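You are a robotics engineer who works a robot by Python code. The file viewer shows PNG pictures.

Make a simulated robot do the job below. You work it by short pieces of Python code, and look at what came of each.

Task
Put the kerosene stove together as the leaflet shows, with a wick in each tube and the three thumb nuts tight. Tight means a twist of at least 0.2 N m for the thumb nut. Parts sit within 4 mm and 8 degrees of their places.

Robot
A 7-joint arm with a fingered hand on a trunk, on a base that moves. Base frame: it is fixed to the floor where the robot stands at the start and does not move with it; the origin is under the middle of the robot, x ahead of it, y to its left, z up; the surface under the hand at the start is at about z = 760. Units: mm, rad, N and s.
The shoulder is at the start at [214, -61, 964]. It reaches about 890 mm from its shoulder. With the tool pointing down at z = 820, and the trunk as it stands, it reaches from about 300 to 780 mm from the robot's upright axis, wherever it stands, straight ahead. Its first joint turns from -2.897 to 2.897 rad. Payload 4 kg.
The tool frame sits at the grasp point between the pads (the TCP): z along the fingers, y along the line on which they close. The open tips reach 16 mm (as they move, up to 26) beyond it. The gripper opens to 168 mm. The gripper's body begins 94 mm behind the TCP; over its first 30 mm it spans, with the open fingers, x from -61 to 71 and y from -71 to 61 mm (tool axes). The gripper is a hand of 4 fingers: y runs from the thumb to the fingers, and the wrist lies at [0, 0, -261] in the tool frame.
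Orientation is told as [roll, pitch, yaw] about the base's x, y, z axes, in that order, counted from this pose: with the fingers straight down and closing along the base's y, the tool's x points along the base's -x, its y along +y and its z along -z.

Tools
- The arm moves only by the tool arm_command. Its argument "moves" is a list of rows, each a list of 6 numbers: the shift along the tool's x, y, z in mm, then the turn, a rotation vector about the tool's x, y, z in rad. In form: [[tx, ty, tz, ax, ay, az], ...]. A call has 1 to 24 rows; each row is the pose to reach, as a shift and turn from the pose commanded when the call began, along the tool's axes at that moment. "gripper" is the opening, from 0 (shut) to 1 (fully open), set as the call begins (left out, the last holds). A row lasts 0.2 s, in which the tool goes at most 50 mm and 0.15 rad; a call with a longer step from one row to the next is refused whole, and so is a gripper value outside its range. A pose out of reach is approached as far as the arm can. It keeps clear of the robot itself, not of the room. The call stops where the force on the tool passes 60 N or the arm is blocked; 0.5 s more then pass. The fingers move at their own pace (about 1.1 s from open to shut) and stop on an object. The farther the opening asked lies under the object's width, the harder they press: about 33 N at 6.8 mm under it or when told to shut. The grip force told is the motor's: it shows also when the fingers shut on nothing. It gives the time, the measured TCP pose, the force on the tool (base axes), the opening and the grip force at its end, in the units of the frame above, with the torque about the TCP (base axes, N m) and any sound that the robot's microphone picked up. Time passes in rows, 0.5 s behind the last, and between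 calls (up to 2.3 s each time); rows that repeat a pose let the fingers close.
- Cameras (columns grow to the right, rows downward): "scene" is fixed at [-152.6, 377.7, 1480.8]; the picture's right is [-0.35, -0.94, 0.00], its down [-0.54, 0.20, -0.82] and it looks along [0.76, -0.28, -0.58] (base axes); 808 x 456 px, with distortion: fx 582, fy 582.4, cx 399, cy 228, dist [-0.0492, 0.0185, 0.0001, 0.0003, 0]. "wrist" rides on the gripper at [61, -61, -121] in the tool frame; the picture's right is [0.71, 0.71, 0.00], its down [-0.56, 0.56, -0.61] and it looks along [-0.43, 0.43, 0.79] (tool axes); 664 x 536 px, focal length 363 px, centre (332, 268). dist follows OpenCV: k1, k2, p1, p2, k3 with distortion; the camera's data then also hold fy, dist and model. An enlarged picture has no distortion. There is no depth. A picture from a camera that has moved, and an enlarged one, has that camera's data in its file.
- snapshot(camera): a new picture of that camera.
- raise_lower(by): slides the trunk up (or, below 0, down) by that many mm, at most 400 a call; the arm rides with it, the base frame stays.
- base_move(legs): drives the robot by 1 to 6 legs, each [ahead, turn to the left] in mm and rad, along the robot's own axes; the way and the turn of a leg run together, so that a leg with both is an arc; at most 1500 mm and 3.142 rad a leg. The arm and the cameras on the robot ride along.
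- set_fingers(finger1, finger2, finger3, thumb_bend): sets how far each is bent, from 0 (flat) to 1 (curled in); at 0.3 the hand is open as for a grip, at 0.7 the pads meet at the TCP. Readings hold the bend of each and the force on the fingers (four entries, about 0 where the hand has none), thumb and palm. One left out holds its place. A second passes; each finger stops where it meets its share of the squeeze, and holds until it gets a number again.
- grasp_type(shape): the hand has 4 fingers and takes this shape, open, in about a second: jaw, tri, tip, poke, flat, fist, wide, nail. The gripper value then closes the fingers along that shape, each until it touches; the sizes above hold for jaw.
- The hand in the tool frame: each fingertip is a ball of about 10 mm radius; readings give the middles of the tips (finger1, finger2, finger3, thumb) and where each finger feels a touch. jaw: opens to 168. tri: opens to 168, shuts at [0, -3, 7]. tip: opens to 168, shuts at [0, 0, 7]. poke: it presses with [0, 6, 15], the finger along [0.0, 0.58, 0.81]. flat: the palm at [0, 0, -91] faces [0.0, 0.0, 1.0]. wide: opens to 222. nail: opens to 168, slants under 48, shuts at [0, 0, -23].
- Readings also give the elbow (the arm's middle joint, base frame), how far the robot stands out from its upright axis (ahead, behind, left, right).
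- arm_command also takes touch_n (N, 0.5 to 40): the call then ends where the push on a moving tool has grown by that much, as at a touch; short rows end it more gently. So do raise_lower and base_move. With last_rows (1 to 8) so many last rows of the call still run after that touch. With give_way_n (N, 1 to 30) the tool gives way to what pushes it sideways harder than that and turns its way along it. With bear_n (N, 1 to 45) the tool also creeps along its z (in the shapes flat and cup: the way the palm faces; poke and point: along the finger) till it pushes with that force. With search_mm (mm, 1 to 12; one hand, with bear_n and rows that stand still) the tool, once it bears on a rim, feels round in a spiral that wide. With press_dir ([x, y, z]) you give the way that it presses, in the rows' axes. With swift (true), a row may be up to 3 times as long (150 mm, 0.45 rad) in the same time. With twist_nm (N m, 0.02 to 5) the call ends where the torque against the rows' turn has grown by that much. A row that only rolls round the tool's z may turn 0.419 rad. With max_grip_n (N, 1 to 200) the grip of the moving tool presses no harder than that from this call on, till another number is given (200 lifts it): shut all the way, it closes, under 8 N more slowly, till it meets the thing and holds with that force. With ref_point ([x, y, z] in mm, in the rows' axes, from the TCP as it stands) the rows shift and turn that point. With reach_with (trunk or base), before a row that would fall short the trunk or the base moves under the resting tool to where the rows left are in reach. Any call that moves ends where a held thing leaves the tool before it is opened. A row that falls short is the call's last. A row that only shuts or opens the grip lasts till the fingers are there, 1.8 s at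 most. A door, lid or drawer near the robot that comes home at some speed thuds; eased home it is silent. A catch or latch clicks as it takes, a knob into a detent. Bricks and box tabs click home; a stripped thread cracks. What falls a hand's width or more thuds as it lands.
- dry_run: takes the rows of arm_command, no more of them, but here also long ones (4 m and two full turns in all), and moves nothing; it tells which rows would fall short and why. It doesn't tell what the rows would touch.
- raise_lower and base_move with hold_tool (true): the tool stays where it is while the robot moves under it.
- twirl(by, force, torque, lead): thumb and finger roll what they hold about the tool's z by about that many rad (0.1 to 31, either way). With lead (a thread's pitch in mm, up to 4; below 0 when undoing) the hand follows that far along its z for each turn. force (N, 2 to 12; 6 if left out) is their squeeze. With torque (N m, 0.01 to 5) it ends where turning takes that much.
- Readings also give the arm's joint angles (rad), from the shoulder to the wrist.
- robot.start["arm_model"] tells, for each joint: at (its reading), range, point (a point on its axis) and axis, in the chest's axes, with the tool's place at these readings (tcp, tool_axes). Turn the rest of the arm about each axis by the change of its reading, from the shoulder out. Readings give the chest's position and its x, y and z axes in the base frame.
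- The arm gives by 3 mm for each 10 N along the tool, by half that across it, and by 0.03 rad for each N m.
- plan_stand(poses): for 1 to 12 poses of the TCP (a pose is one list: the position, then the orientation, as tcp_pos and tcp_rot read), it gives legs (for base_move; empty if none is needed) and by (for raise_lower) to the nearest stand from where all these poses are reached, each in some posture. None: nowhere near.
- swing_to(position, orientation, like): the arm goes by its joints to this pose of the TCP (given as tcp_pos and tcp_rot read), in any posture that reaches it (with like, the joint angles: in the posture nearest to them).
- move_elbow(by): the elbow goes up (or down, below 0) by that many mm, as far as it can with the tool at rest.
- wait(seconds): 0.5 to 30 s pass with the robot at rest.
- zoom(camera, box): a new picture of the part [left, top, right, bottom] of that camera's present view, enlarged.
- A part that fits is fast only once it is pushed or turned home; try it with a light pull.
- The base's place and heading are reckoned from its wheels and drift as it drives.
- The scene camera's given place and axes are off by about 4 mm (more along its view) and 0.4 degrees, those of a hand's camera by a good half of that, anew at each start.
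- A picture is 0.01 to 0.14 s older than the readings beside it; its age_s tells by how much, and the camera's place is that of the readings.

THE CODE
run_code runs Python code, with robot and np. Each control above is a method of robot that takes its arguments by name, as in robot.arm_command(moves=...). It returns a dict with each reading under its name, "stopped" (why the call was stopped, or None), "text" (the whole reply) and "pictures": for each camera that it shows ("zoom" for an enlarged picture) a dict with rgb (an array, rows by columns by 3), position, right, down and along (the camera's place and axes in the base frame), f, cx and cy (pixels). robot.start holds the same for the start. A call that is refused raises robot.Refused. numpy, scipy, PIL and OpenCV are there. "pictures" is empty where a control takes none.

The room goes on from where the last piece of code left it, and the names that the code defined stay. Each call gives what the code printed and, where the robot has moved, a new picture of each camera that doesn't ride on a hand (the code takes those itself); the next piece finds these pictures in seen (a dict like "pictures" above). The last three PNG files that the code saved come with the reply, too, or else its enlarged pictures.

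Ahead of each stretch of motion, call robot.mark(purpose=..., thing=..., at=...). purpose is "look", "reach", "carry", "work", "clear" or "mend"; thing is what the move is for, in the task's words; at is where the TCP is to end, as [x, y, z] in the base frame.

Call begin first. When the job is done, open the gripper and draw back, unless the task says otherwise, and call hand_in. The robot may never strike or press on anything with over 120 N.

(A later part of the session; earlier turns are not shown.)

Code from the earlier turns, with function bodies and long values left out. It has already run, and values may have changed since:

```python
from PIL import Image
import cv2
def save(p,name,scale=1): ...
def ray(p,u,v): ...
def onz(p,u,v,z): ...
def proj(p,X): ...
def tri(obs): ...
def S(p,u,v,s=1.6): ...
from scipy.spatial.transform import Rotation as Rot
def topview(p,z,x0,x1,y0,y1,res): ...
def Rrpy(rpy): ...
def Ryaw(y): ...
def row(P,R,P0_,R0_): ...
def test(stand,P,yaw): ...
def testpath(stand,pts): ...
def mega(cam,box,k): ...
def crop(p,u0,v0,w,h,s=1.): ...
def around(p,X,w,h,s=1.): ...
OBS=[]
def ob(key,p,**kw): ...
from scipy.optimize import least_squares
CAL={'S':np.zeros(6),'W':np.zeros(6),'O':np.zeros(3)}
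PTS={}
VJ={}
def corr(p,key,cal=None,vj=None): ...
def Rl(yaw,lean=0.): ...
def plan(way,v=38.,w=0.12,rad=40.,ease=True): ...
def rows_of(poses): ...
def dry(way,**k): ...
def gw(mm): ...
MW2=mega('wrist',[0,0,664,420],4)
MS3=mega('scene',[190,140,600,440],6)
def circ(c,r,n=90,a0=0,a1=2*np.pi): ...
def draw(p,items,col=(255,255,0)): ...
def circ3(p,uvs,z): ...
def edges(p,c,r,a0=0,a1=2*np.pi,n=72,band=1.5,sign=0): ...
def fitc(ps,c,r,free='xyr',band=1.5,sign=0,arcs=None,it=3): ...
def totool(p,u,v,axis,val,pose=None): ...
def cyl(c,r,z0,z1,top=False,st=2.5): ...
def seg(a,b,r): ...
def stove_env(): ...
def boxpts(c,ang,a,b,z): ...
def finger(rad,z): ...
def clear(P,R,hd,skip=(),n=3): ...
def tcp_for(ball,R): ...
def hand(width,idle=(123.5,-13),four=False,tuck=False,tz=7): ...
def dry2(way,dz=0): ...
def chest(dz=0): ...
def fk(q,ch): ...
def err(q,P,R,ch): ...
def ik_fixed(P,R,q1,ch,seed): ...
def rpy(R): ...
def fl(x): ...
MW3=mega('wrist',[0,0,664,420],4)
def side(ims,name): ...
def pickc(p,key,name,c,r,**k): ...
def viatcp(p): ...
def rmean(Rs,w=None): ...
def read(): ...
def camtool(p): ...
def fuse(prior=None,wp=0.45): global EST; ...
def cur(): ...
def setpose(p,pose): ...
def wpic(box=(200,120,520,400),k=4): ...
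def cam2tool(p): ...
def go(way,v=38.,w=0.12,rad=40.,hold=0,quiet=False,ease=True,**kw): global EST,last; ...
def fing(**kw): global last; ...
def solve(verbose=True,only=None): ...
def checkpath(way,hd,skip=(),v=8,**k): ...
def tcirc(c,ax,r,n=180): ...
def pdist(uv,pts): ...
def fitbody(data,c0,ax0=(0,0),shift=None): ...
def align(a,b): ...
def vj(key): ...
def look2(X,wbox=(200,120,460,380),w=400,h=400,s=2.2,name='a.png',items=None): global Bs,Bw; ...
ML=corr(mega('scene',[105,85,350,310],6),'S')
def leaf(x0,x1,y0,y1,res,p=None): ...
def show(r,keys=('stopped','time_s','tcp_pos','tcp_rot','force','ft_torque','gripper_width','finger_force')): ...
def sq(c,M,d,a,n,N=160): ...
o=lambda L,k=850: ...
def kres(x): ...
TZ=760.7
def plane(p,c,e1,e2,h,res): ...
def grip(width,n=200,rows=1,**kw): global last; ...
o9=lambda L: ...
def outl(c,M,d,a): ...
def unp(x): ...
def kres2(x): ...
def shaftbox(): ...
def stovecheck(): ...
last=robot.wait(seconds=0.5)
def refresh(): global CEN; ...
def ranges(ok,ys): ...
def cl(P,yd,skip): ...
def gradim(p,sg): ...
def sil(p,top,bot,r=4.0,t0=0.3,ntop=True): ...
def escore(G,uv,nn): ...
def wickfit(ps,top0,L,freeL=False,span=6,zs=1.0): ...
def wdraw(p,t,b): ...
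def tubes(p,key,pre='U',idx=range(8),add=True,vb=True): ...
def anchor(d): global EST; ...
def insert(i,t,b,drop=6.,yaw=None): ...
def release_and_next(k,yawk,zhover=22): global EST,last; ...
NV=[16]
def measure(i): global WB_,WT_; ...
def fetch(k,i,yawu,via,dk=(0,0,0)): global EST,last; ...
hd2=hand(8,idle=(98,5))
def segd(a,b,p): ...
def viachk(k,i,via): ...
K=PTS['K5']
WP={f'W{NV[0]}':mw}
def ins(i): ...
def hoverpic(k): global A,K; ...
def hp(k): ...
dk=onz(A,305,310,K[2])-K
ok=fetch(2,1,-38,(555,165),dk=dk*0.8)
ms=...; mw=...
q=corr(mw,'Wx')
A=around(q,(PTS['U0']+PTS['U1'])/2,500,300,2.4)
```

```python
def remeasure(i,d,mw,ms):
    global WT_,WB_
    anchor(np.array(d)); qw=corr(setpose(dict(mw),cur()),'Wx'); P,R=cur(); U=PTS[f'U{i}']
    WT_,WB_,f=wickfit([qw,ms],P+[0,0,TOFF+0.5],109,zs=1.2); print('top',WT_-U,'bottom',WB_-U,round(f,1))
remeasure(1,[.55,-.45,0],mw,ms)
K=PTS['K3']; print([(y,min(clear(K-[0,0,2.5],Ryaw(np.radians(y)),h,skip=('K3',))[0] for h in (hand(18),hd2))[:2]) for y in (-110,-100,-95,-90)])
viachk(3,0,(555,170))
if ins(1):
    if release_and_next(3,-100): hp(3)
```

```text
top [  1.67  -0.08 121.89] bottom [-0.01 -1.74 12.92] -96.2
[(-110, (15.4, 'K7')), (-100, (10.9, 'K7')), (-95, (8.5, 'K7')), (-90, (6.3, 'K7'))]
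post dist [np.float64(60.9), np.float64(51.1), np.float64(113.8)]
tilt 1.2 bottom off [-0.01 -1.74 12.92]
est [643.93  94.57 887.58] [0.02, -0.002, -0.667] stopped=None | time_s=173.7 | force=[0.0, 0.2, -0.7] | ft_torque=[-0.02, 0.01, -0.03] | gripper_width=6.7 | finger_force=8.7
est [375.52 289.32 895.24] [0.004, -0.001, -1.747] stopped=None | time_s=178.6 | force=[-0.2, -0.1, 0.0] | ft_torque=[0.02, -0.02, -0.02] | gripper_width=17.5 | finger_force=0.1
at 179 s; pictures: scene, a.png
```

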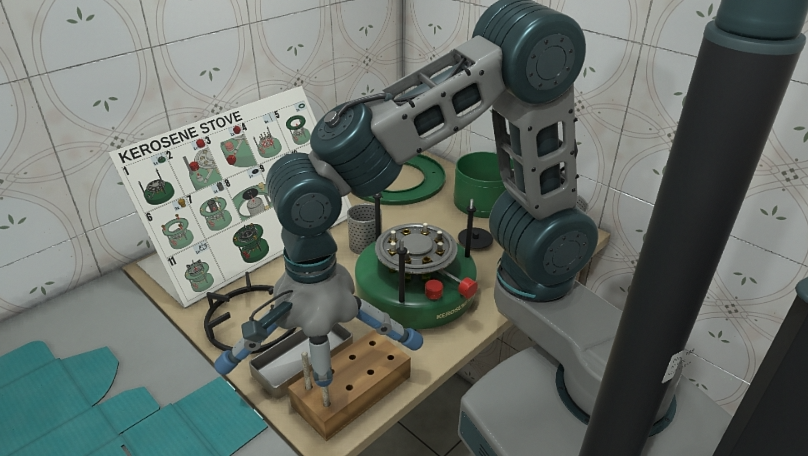

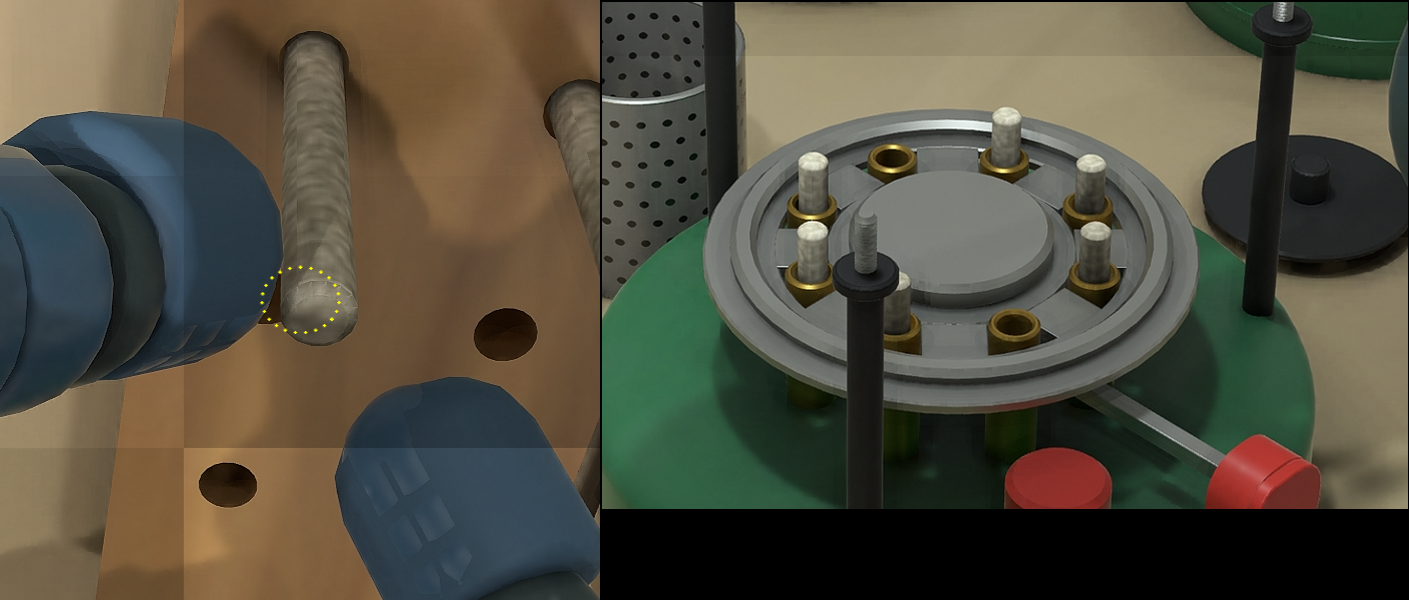

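```python
dk=onz(A,319,312,K[2])-K; print(dk)
ok=fetch(3,0,-92,(555,170),dk=dk*0.8)
if ok: mw,ms=measure(0); WP[f'W{NV[0]}']=mw
```

```text
[ 2.72 -0.07  0.  ]
grip 6.1 [0.1, 7.9, 0.0, 0.0, 8.0, 0.0] [None, [0.4, 4.0, 5.3], None, [-0.8, -5.3, 6.1]]
hover [660.3   64.75 979.47] [0.0, 8.0, 0.0, 0.1, 8.0, 0.0]
4 [ 0.42 -1.42] 0.02; 
shift [-0.42  1.42 -0.  ] top [  2.18   2.59 119.06] bottom [ 0.37  3.3  10.08] score -98.1
at 185 s; pictures: scene, a.png
```

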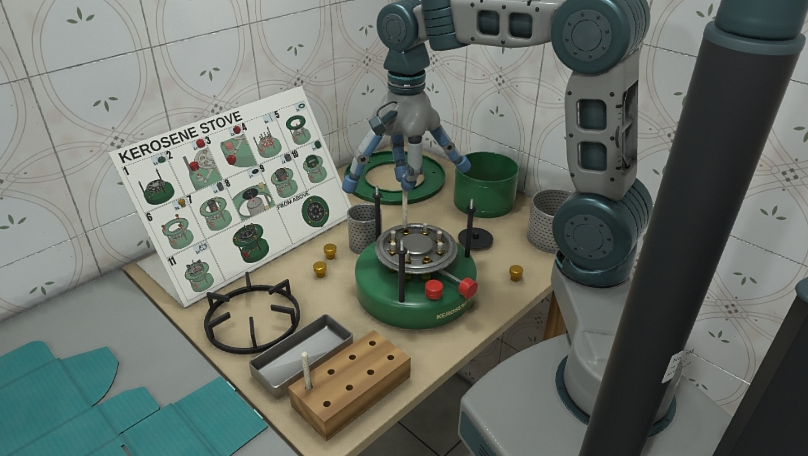

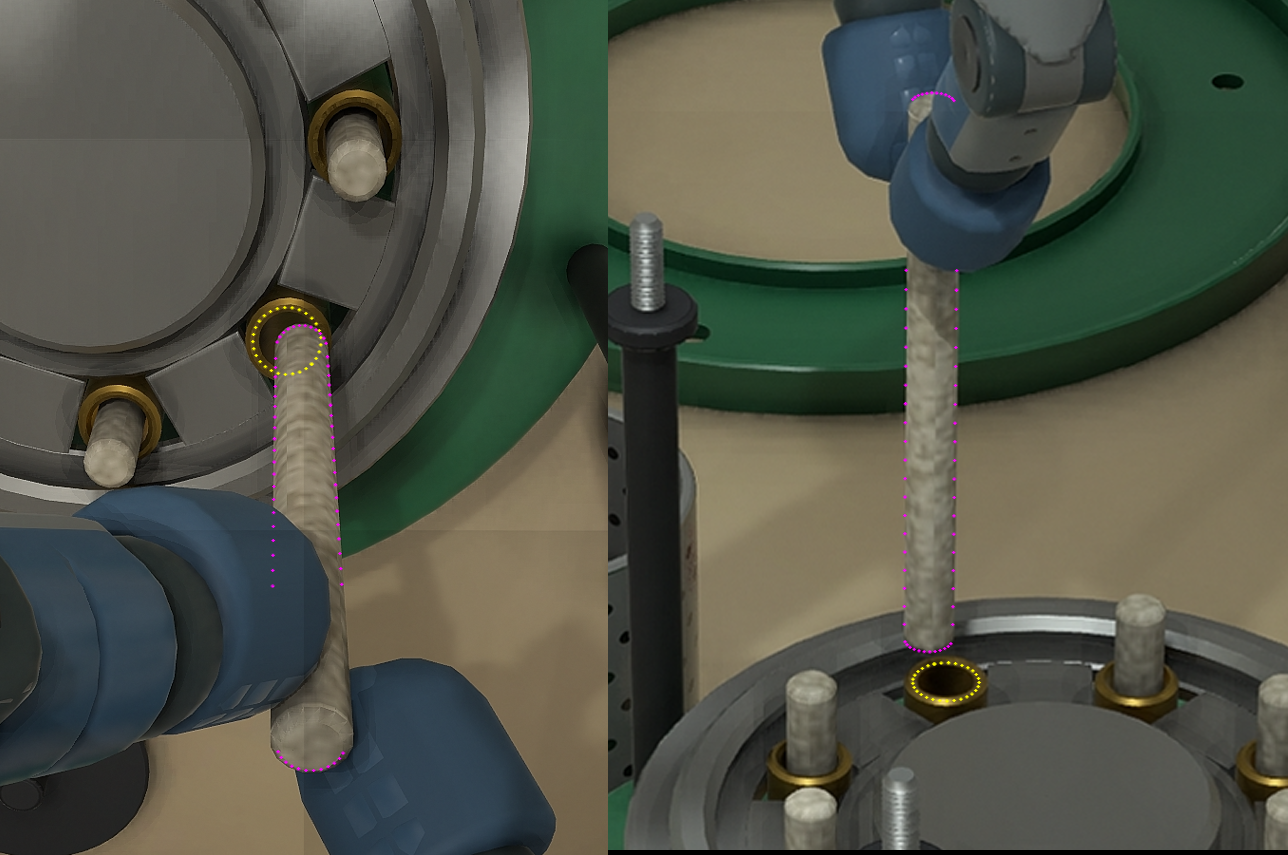

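```python
viachk(7,4,(495,100))
if ins(0):
    if release_and_next(7,-97): hp(7)
```

```text
post dist [np.float64(143.0), np.float64(35.3), np.float64(103.4)]
tilt 1.0 bottom off [ 0.37  3.3  10.08]
est [657.63  63.47 887.82] [0.011, 0.006, -1.604] stopped=None | time_s=188.1 | force=[3.0, 1.1, 0.3] | ft_torque=[0.02, -0.01, 0.02] | gripper_width=6.2 | finger_force=8.3
est [413.6  306.87 894.49] [-0.002, -0.005, -1.695] stopped=None | time_s=192.9 | force=[0.0, -0.3, 0.3] | ft_torque=[-0.01, 0.02, 0.02] | gripper_width=16.2 | finger_force=0.1
at 193 s; pictures: scene, a.png
```

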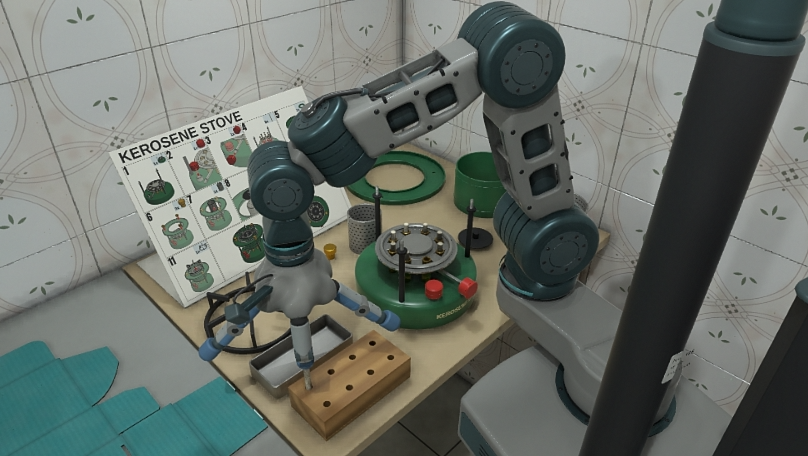

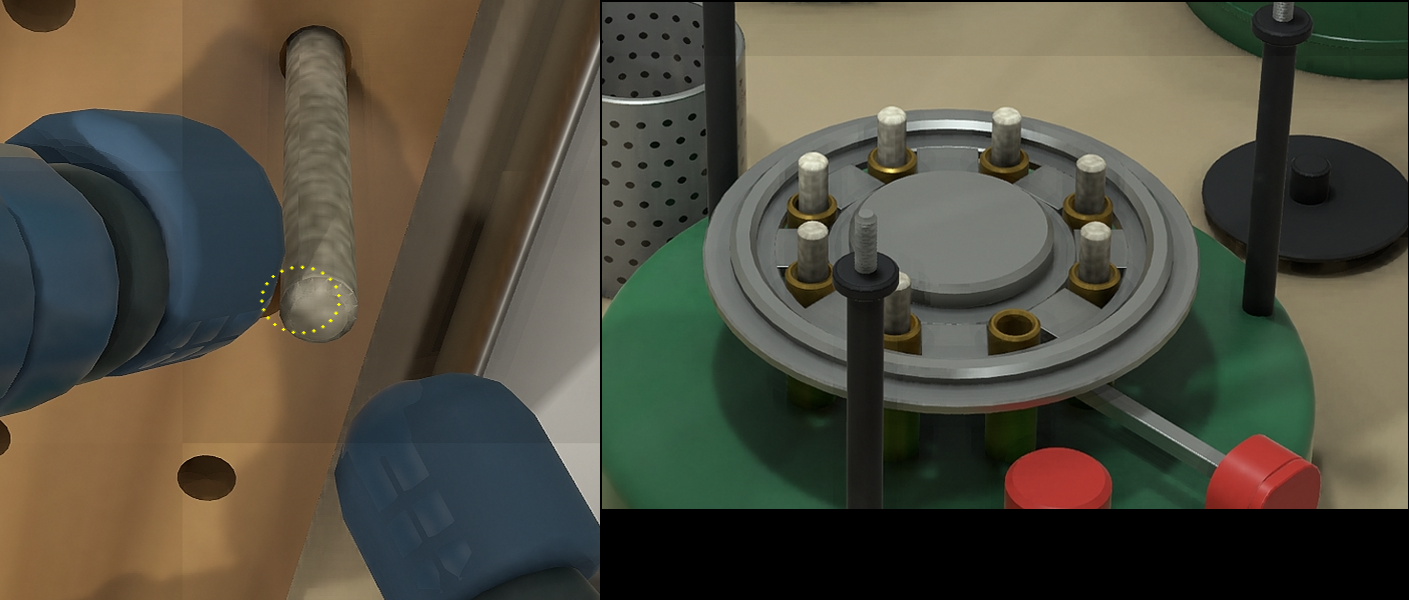

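```python
dk=onz(A,318,309,K[2])-K; print(dk)
ok=fetch(7,4,-97,(495,97),dk=dk*0.7)
if ok: mw,ms=measure(4); WP[f'W{NV[0]}']=mw
```

```text
[2.36 0.32 0.  ]
grip 6.4 [0.0, 8.0, 0.0, 0.0, 8.0, 0.1] [None, [0.1, 4.7, 5.8], None, [-0.6, -3.3, 6.0]]
hover [570.97  60.42 979.74] [0.0, 8.0, 0.0, 0.0, 8.0, 0.1]

shift [0. 0. 0.] top [  6.04   0.27 120.43] bottom [ 2.83  0.76 11.48] score -84.4
at 199 s; pictures: scene, a.png
```

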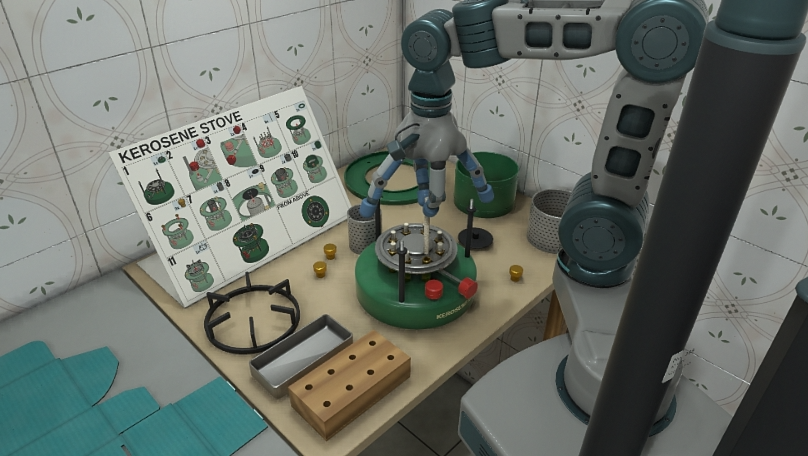

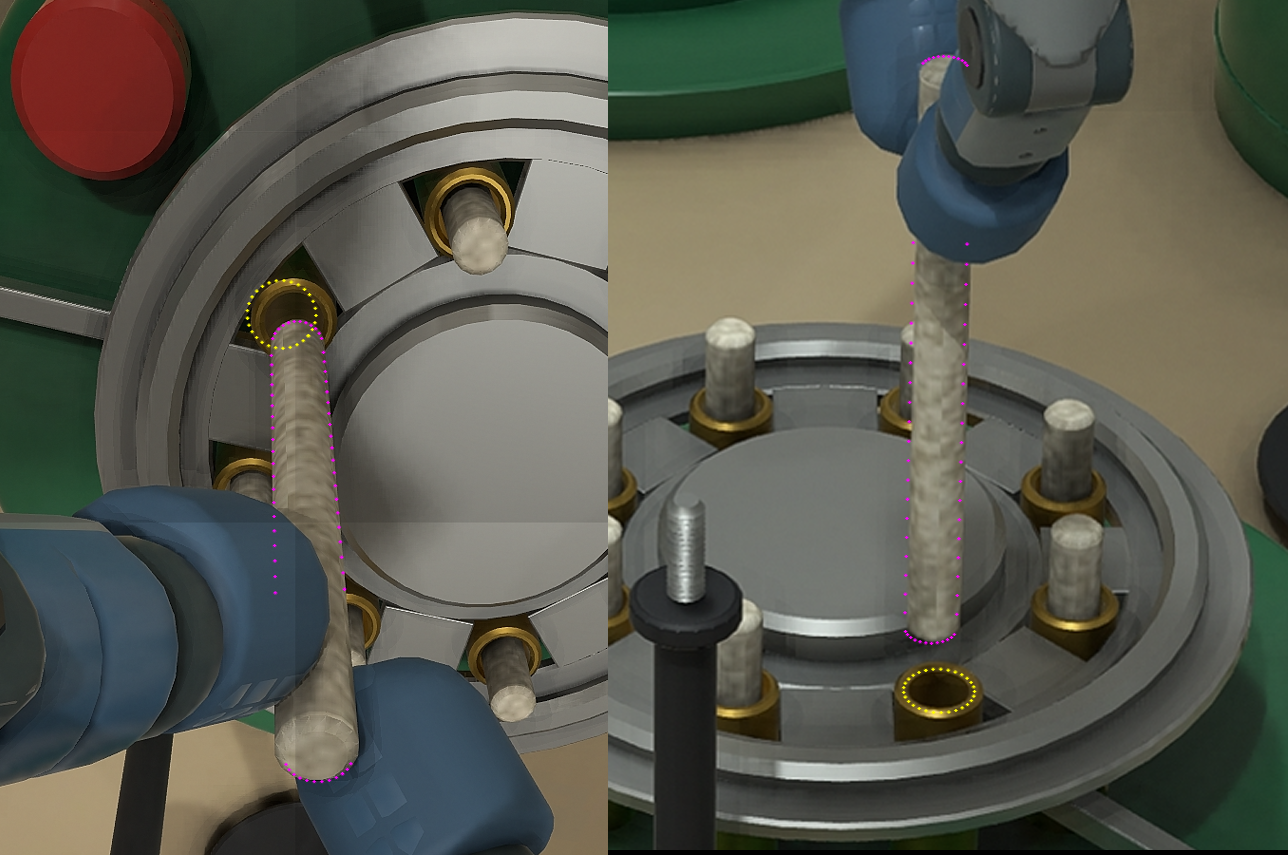

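```python
q=corr(mw,'Wx')
A=around(q,(PTS['U3']+PTS['U4'])/2,500,400,2.2); save(draw(A,[circ(PTS['U3'],7.3,30),circ(PTS['U4'],7.3,30)]),'a.png')
for j in (3,4):
    c=PTS[f'U{j}']
    for r0,sg in ((6.0,1),(7.3,-1)):
        x,e,n=fitc(q,c+[1.5,1,0],r0,band=1.3,sign=sg); print(j,r0,sg,x[:3]-c,x[3],e,n)
```

```text
3 6.0 1 [2.67 0.17 0.  ] 6.000739527056278 0.03 68
3 7.3 -1 [1.97 0.49 0.  ] 7.114569826025549 0.14 72
4 6.0 1 [1.88 1.07 0.  ] 5.550788151307478 0.19 71
4 7.3 -1 [2.31 0.44 0.  ] 7.477258470281351 0.11 71
at 199 s; pictures: a.png
```

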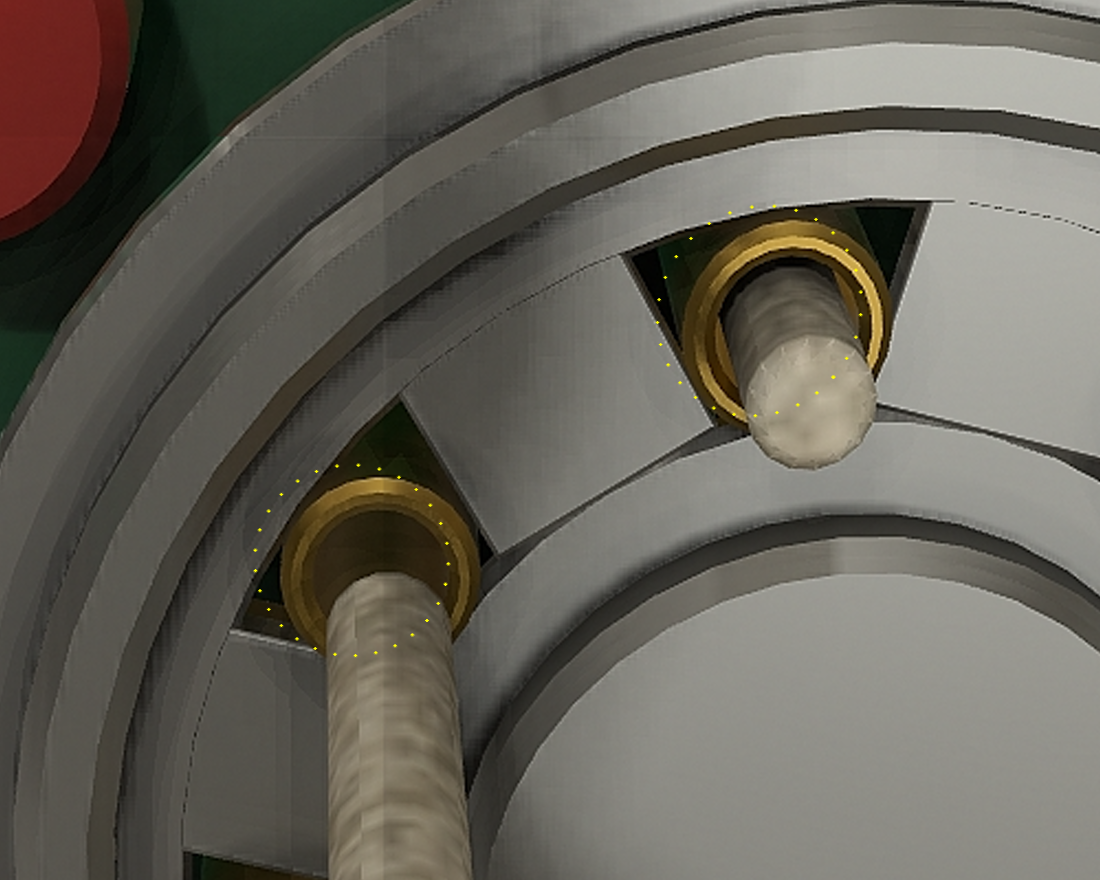

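```python
remeasure(4,[-2.5,-.3,0],mw,ms)
print(ins(4))
L=leaf if 'leaf' in globals() else None
save(MS3['rgb'],'ms3.png'); print(MS3['rgb'].shape, MW2['rgb'].shape, MW3['rgb'].shape, MW2['tcp'][0],MW3['tcp'][0])
```

```text
top [  2.02   1.83 123.29] bottom [-0.54  1.62 14.32] -92.7
tilt 1.3 bottom off [-0.54  1.62 14.32]
est [566.4  57.7 888.4] [0.024, 0.008, -1.692] stopped=None | time_s=202.1 | force=[2.8, 0.3, 0.5] | ft_torque=[-0.01, -0.04, 0.01] | gripper_width=5.6 | finger_force=8.9
True
(1817, 2497, 3) (1678, 2654, 3) (1678, 2654, 3) [ 650.5    51.2  1050.88] [805.72 -84.62 931.32]
at 202 s; pictures: scene
```

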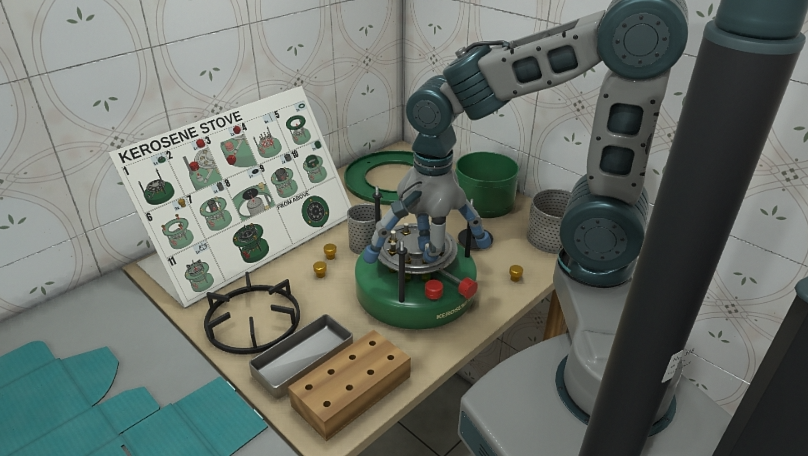

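```python
RC=np.array([1014,-40,768.])
A1=around(corr(MS3,'S'),RC,760,460,1.6); save(A1['rgb'],'a.png')
print([k for k in VJ]); print({k:np.round(v,1) for k,v in PTS.items() if k[0] in 'HN'})
im=MW3['rgb']; save(cv2.resize(im,None,fx=.55,fy=.55,interpolation=cv2.INTER_AREA),'b.png')
im=ML['rgb']; print(im.shape); save(im,'c.png')
```

```text
['O0', 'W1', 'W2', 'W3', 'W4', 'W5', 'W8', 'W13', 'W11', 'W15']
{'N0': array([762.5, 187.6, 785.2]), 'N1': array([713.1, 220.1, 785.2]), 'N2': array([ 574.1, -128.4,  785.2])}
(1369, 1496, 3)
at 202 s; pictures: a.png, b.png, c.png
```

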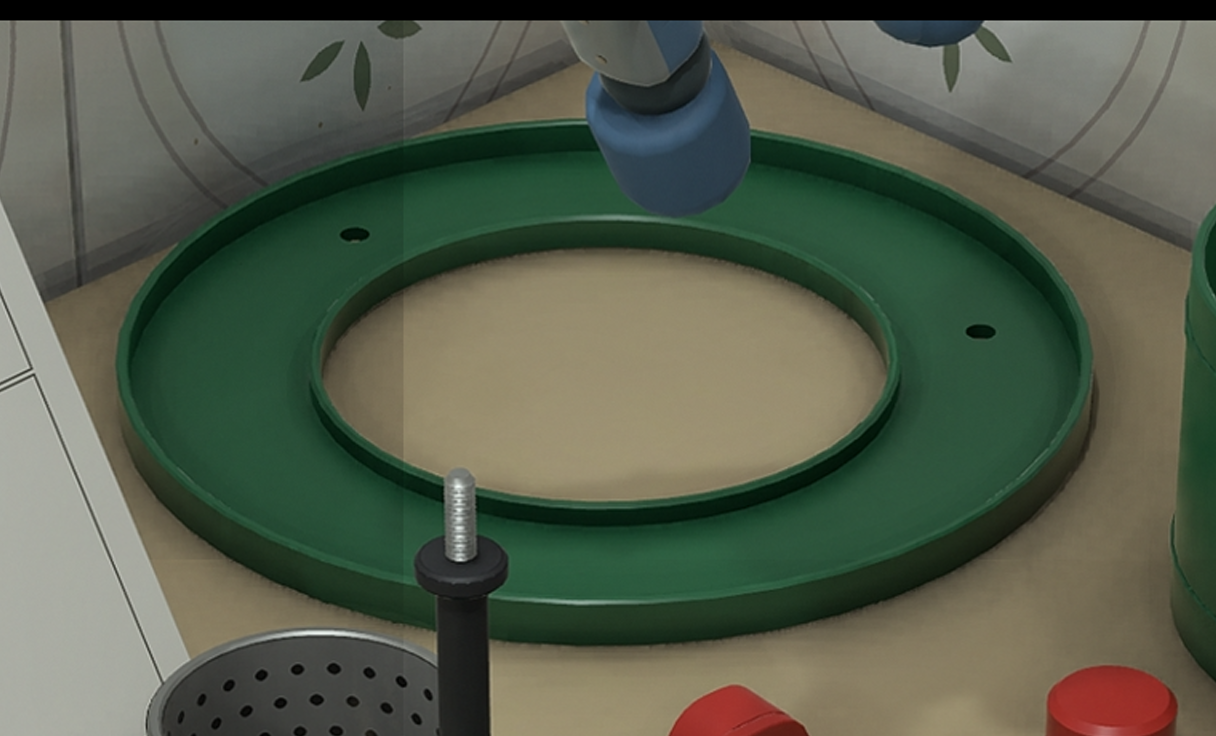

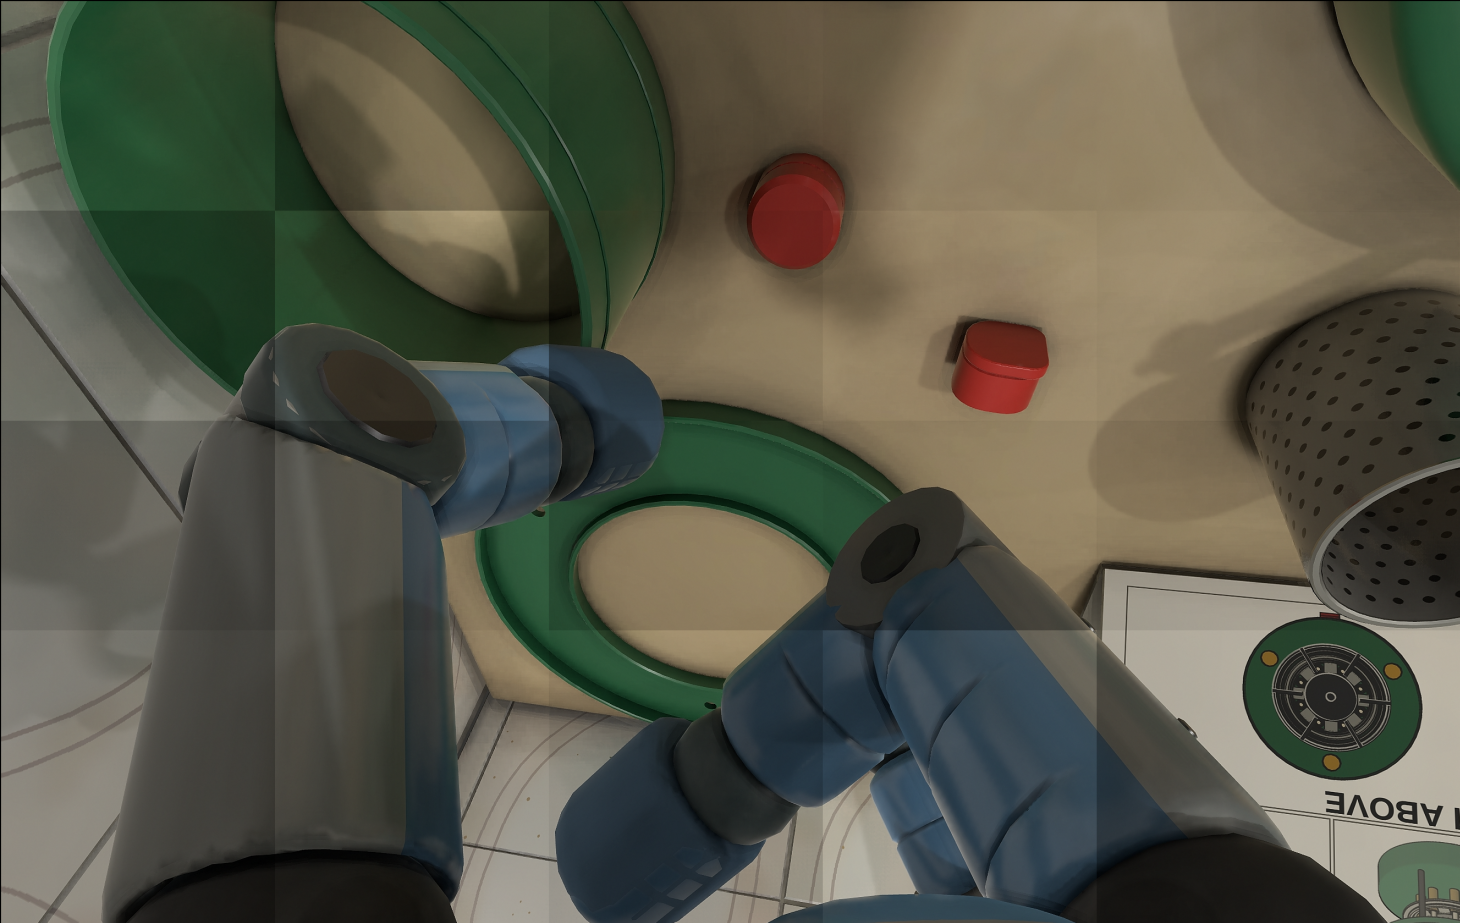

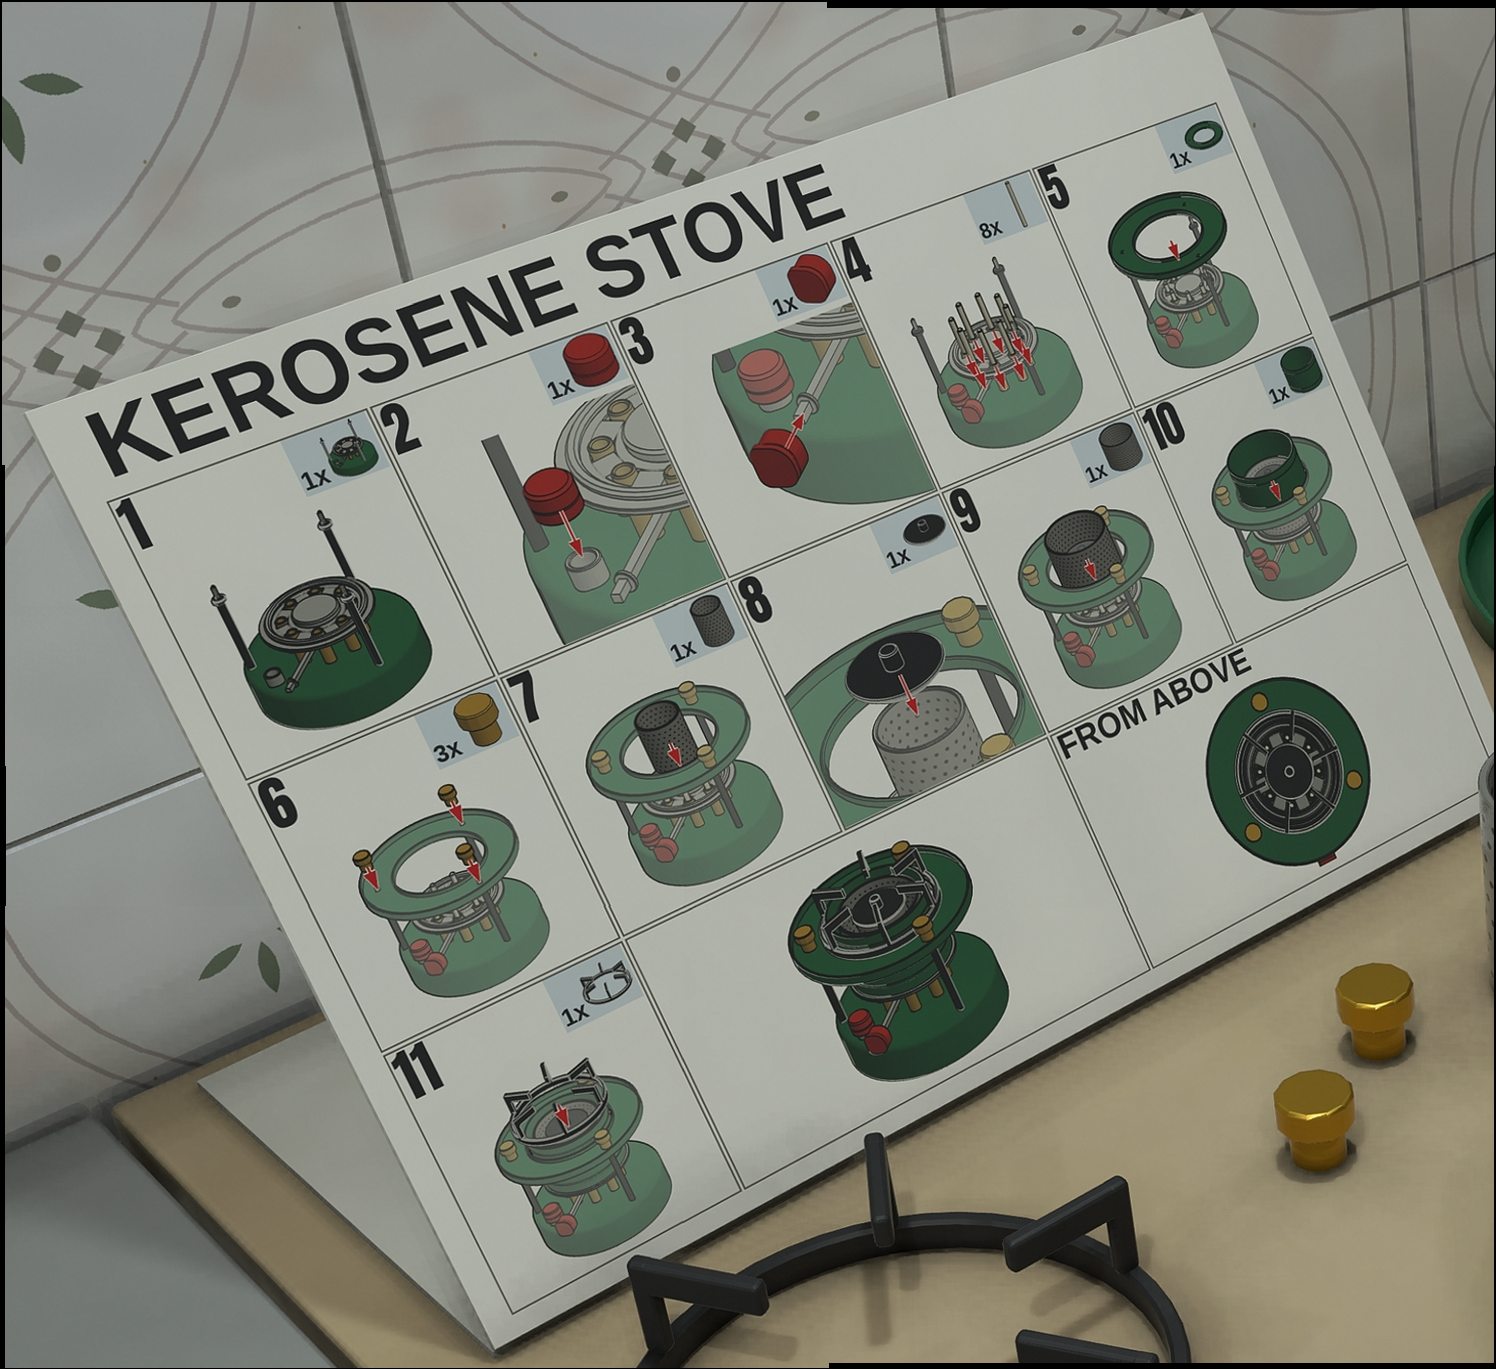

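```python
print(CAL)
S3=corr(MS3,'S')
for nm,uv in dict(H1=(355,234),H2=(980,331)).items(): print(nm,onz(A1,*uv,TZ+3))
print('table corner',onz(A1,700,45,TZ),onz(A1,1195,250,TZ),onz(A1,50,300,TZ),onz(A1,410,135,TZ))
```

```text
{'S': array([ 5.3 ,  5.17, -5.38,  8.57, -7.33, -6.54]), 'W': array([-0.45, -3.25, -0.61, -2.05, -0.85, -2.08]), 'O': array([-2.13, -4.12,  9.28])}
H1 [1112.01   -2.83  763.7 ]
H2 [1006.61 -140.13  763.7 ]
table corner [1191.94 -131.06  760.7 ] [1032.77 -213.53  760.7 ] [1109.75   82.2   760.7 ] [1167.08  -36.01  760.7 ]
at 202 s; pictures: none, as the robot has not moved
```

```python
print(circ3(A1,[(117,365),(1093,372),(545,119),(620,604),(200,222),(1000,222),(300,556),(950,541)],TZ+12))
print(circ3(A1,[(620,645),(500,640),(800,627),(1000,545),(250,568),(150,484)],TZ))
print(circ3(A1,[(605,248),(450,267),(760,265),(350,325),(860,320)],TZ))
keys={o[0]:o[1] for o in OBS}; print([(k,np.round(v['position'])) for k,v in keys.items()][:8], MW2['position'],MW3['position'])
Q3=corr(MW3,'W3'); Q2=corr(MW2,'W2')
it=[circ([1013,-39,TZ+12],124,120),circ([1013,-39,TZ],124,120),circ([1013,-39,TZ+9.4],71,90),circ([1013,-39,TZ],71,90)]
a=around(S3,RC,700,420,1.9); b=around(Q3,RC+[-25,0,0],900,700,1.4); c=around(Q2,RC,900,700,1.4)
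save(draw(a,it),'a.png'); save(draw(b,it),'b.png'); save(draw(c,it),'c.png')
```

```text
(array([1017.7 ,  -40.19,  772.7 ]), 125.52, 2.01)
(array([1017.69,  -41.36,  760.7 ]), 124.58, 0.48)
(array([1018.12,  -41.25,  760.7 ]), 74.52, 1.41)
[('S', array([-153.,  378., 1481.])), ('W1', array([ 465.,  106., 1202.])), ('O0', array([ 322.,  147., 1203.])), ('W2', array([ 630.,  -36., 1169.])), ('W3', array([ 700., -109., 1032.])), ('W4', array([ 705., -110.,  924.])), ('W5', array([ 707., -113.,  888.])), ('W8', array([ 427.,   -4., 1003.]))] [ 629.58  -35.73 1169.11] [ 700.1  -108.74 1032.49]
at 202 s; pictures: a.png, b.png, c.png
```

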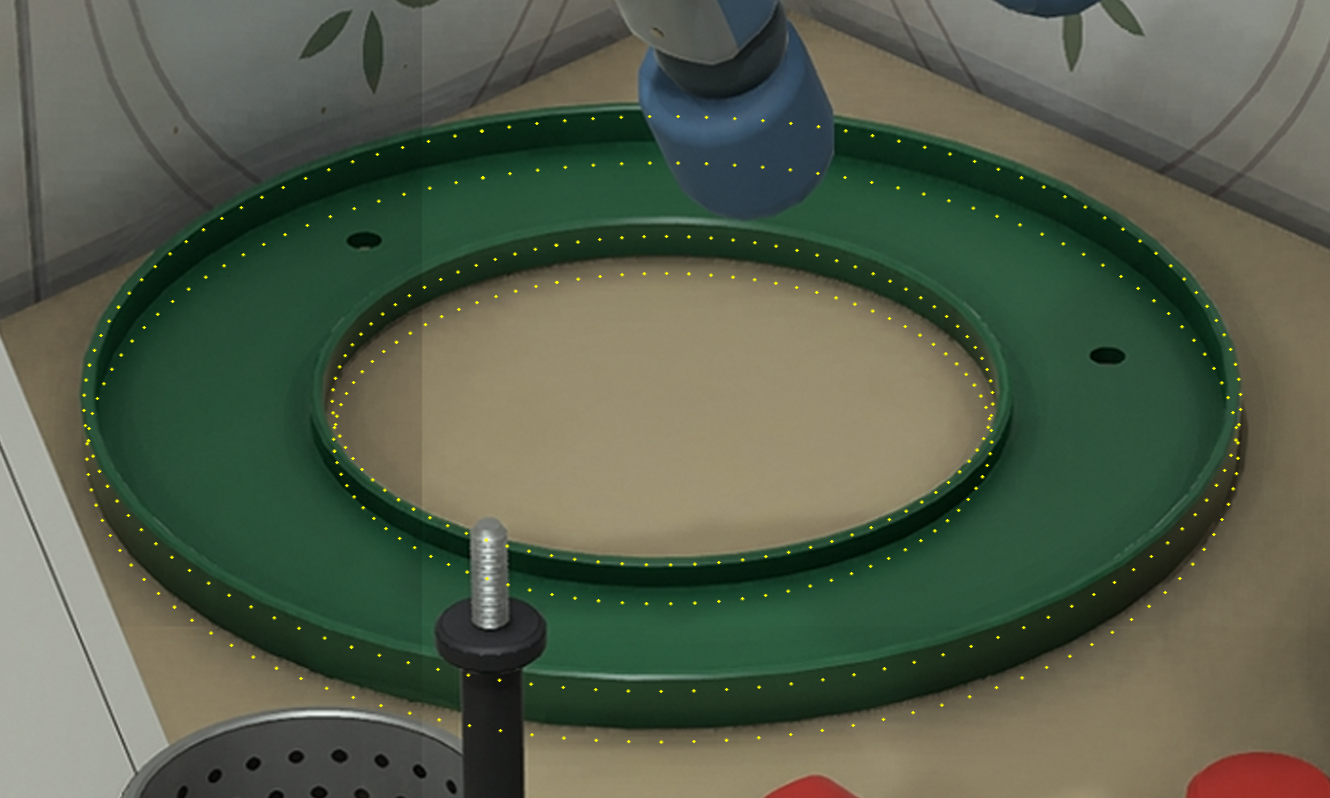

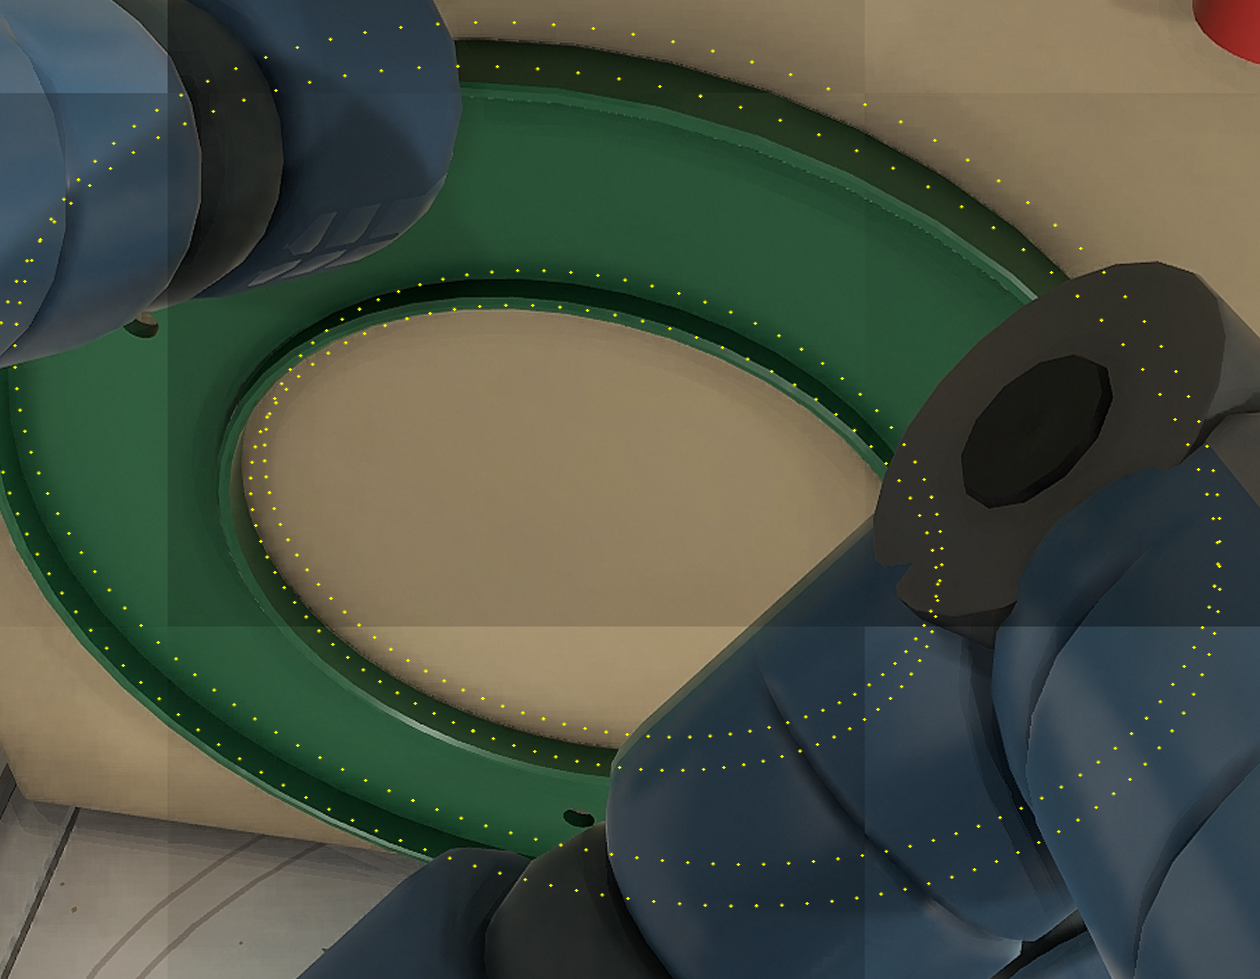

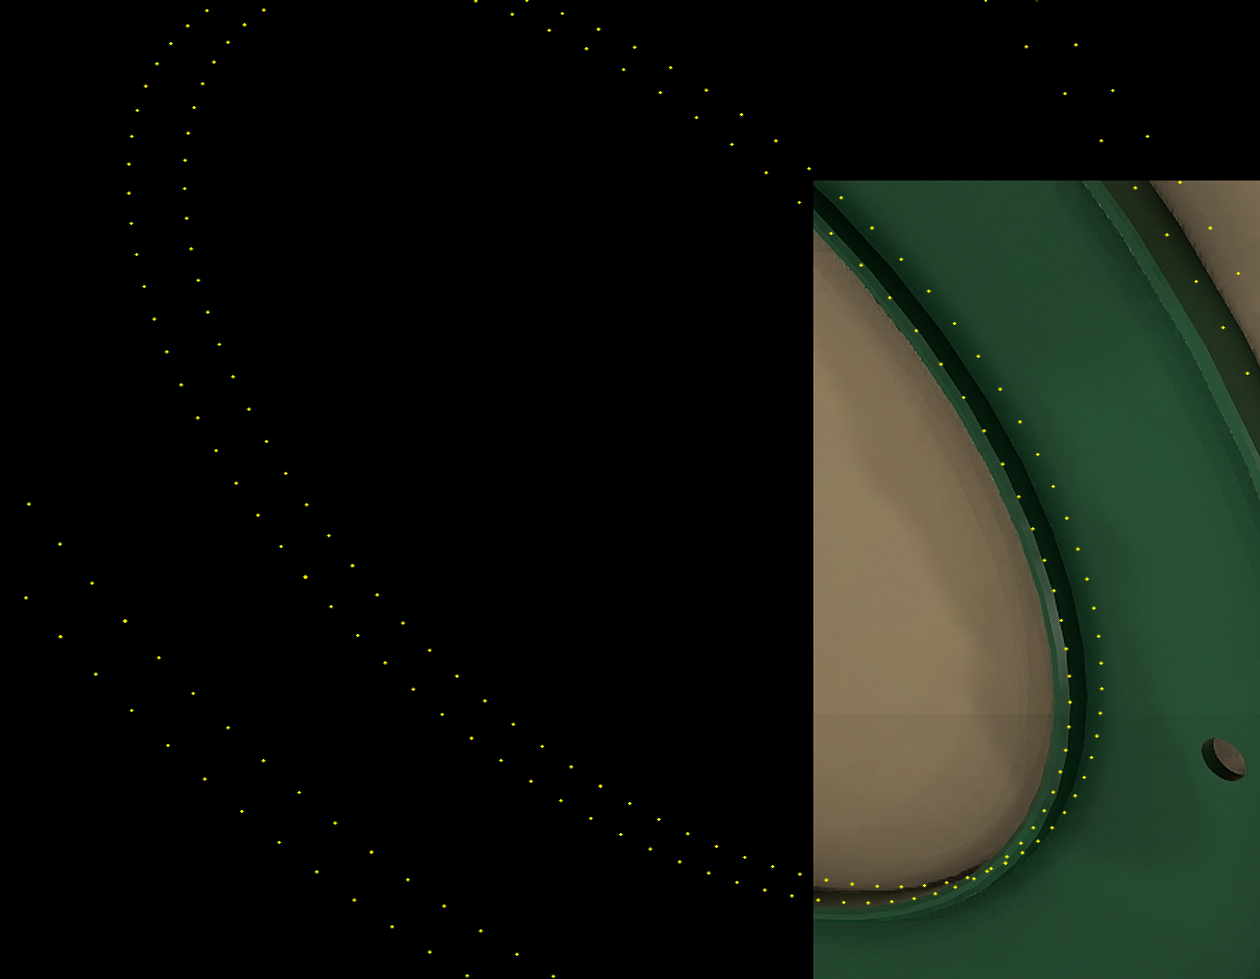

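```python
def pickfit(sets,x0,free,pr=None):
    """sets: (pic,kind,[(u,v)..]); x: dict"""
    def circle(x,kind):
        return {'OT':(x['Ro'],x['ho']),'OB':(x['Ro'],0),'IT':(x['Ri'],x['hi']),'IB':(x['Ri'],0),'OTi':(x['Ro']-x['w'],x['ho']),'ITo':(x['Ri']+x['w'],x['hi']),'OP':(x['Ro']-x['w'],x['t']),'IP':(x['Ri']+x['w'],x['t'])}[kind]
    def res(y):
        x=dict(x0,**dict(zip(free,y))); out=[]
        M=Rot.from_rotvec([x.get('ax',0),x.get('ay',0),0]).as_matrix(); C=np.array([x['x'],x['y'],x['z']])
        for p,kind,uvs in sets:
            for j,(u,v) in enumerate(uvs):
                o,d=ray(p,u,v); o=M.T@(o-C); d=M.T@d
                if kind[0]=='H':
                    a=x['yaw']+int(kind[1])*2*np.pi/3; X=o+d*(x['t']-o[2])/d[2]; e=np.array([X[0]-x['Rh']*np.cos(a),X[1]-x['Rh']*np.sin(a),0]); e=e-d*(e@d)/(d@d); out+=list(2*e)
                else:
                    r,h=circle(x,kind); X=o+d*(h-o[2])/d[2]; n=np.r_[X[:2],0]/np.linalg.norm(X[:2]); t=np.array([-n[1],n[0],0]); m=np.cross(t,d); m/=np.linalg.norm(m)
                    out.append((np.linalg.norm(X[:2])-r)*abs(m@n))
        return np.array(out)
    s=least_squares(res,[x0[k] for k in free],loss='soft_l1',f_scale=.3); sd=np.sqrt(np.diag(np.linalg.pinv(s.jac.T@s.jac)))*.3
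    x=dict(x0,**dict(zip(free,s.x))); print({k:(round(float(x[k]),3),round(float(e),3)) for k,e in zip(free,sd)},'rms',np.sqrt(np.mean(s.fun**2)).round(2)); return x
RG=dict(x=1017.7,y=-41.2,z=TZ,Ro=124.6,Ri=74.2,ho=12,hi=9.5,w=2.4,t=3,Rh=99.5,yaw=np.radians(22))
sets=[(a,'OT',[(82,395),(1240,400),(600,103),(630,681)]),(a,'OB',[(640,728),(850,710),(1050,652),(250,650)]),(a,'IT',[(670,224),(680,557),(322,400),(1000,400)]),(a,'IB',[(670,256),(500,277),(850,281)]),
(a,'OP',[(600,141),(350,178),(950,170)]),(a,'IP',[(680,584),(480,556),(880,545)]),(a,'H0',[(364,240)]),(a,'H2',[(1107,355)]),
(b,'OB',[(480,40),(700,69),(900,152)]),(b,'OT',[(480,84),(700,112),(900,195)]),(b,'IT',[(500,309),(700,348),(480,734),(235,500)]),(b,'IB',[(600,747),(400,681)]),(b,'IP',[(500,279),(700,316)]),(b,'H0',[(578,818)]),
(c,'IT',[(1053,700),(1000,490),(900,330)]),(c,'OB',[(1200,256)]),(c,'H1',[(1224,759)])]
RG=pickfit(sets,RG,['x','y','z','Ro','Ri','ho','hi','w','t','Rh','yaw']); print(np.degrees(RG['yaw']))
def ringit(x,kinds=('OT','OB','IT','IB')):
    M=Rot.from_rotvec([x.get('ax',0),x.get('ay',0),0]).as_matrix(); C=np.array([x['x'],x['y'],x['z']])
    D={'OT':(x['Ro'],x['ho']),'OB':(x['Ro'],0),'IT':(x['Ri'],x['hi']),'IB':(x['Ri'],0)}
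    out=[circ([0,0,D[k][1]],D[k][0],120) for k in kinds]+[circ([x['Rh']*np.cos(x['yaw']+j*2*np.pi/3),x['Rh']*np.sin(x['yaw']+j*2*np.pi/3),x['t']],3.8,12) for j in range(3)]
    return [C+o@M.T for o in out]
it=ringit(RG); save(draw(a,it),'a.png'); save(draw(b,it),'b.png')
```

```text
{'x': (1018.552, 0.313), 'y': (-40.647, 0.107), 'z': (761.014, 0.293), 'Ro': (125.045, 0.242), 'Ri': (72.94, 0.193), 'ho': (11.228, 0.385), 'hi': (7.904, 0.344), 'w': (2.136, 0.389), 't': (3.304, 0.23), 'Rh': (99.954, 0.139), 'yaw': (0.392, 0.001)} rms 0.66
22.463781279182157
at 202 s; pictures: a.png, b.png
```

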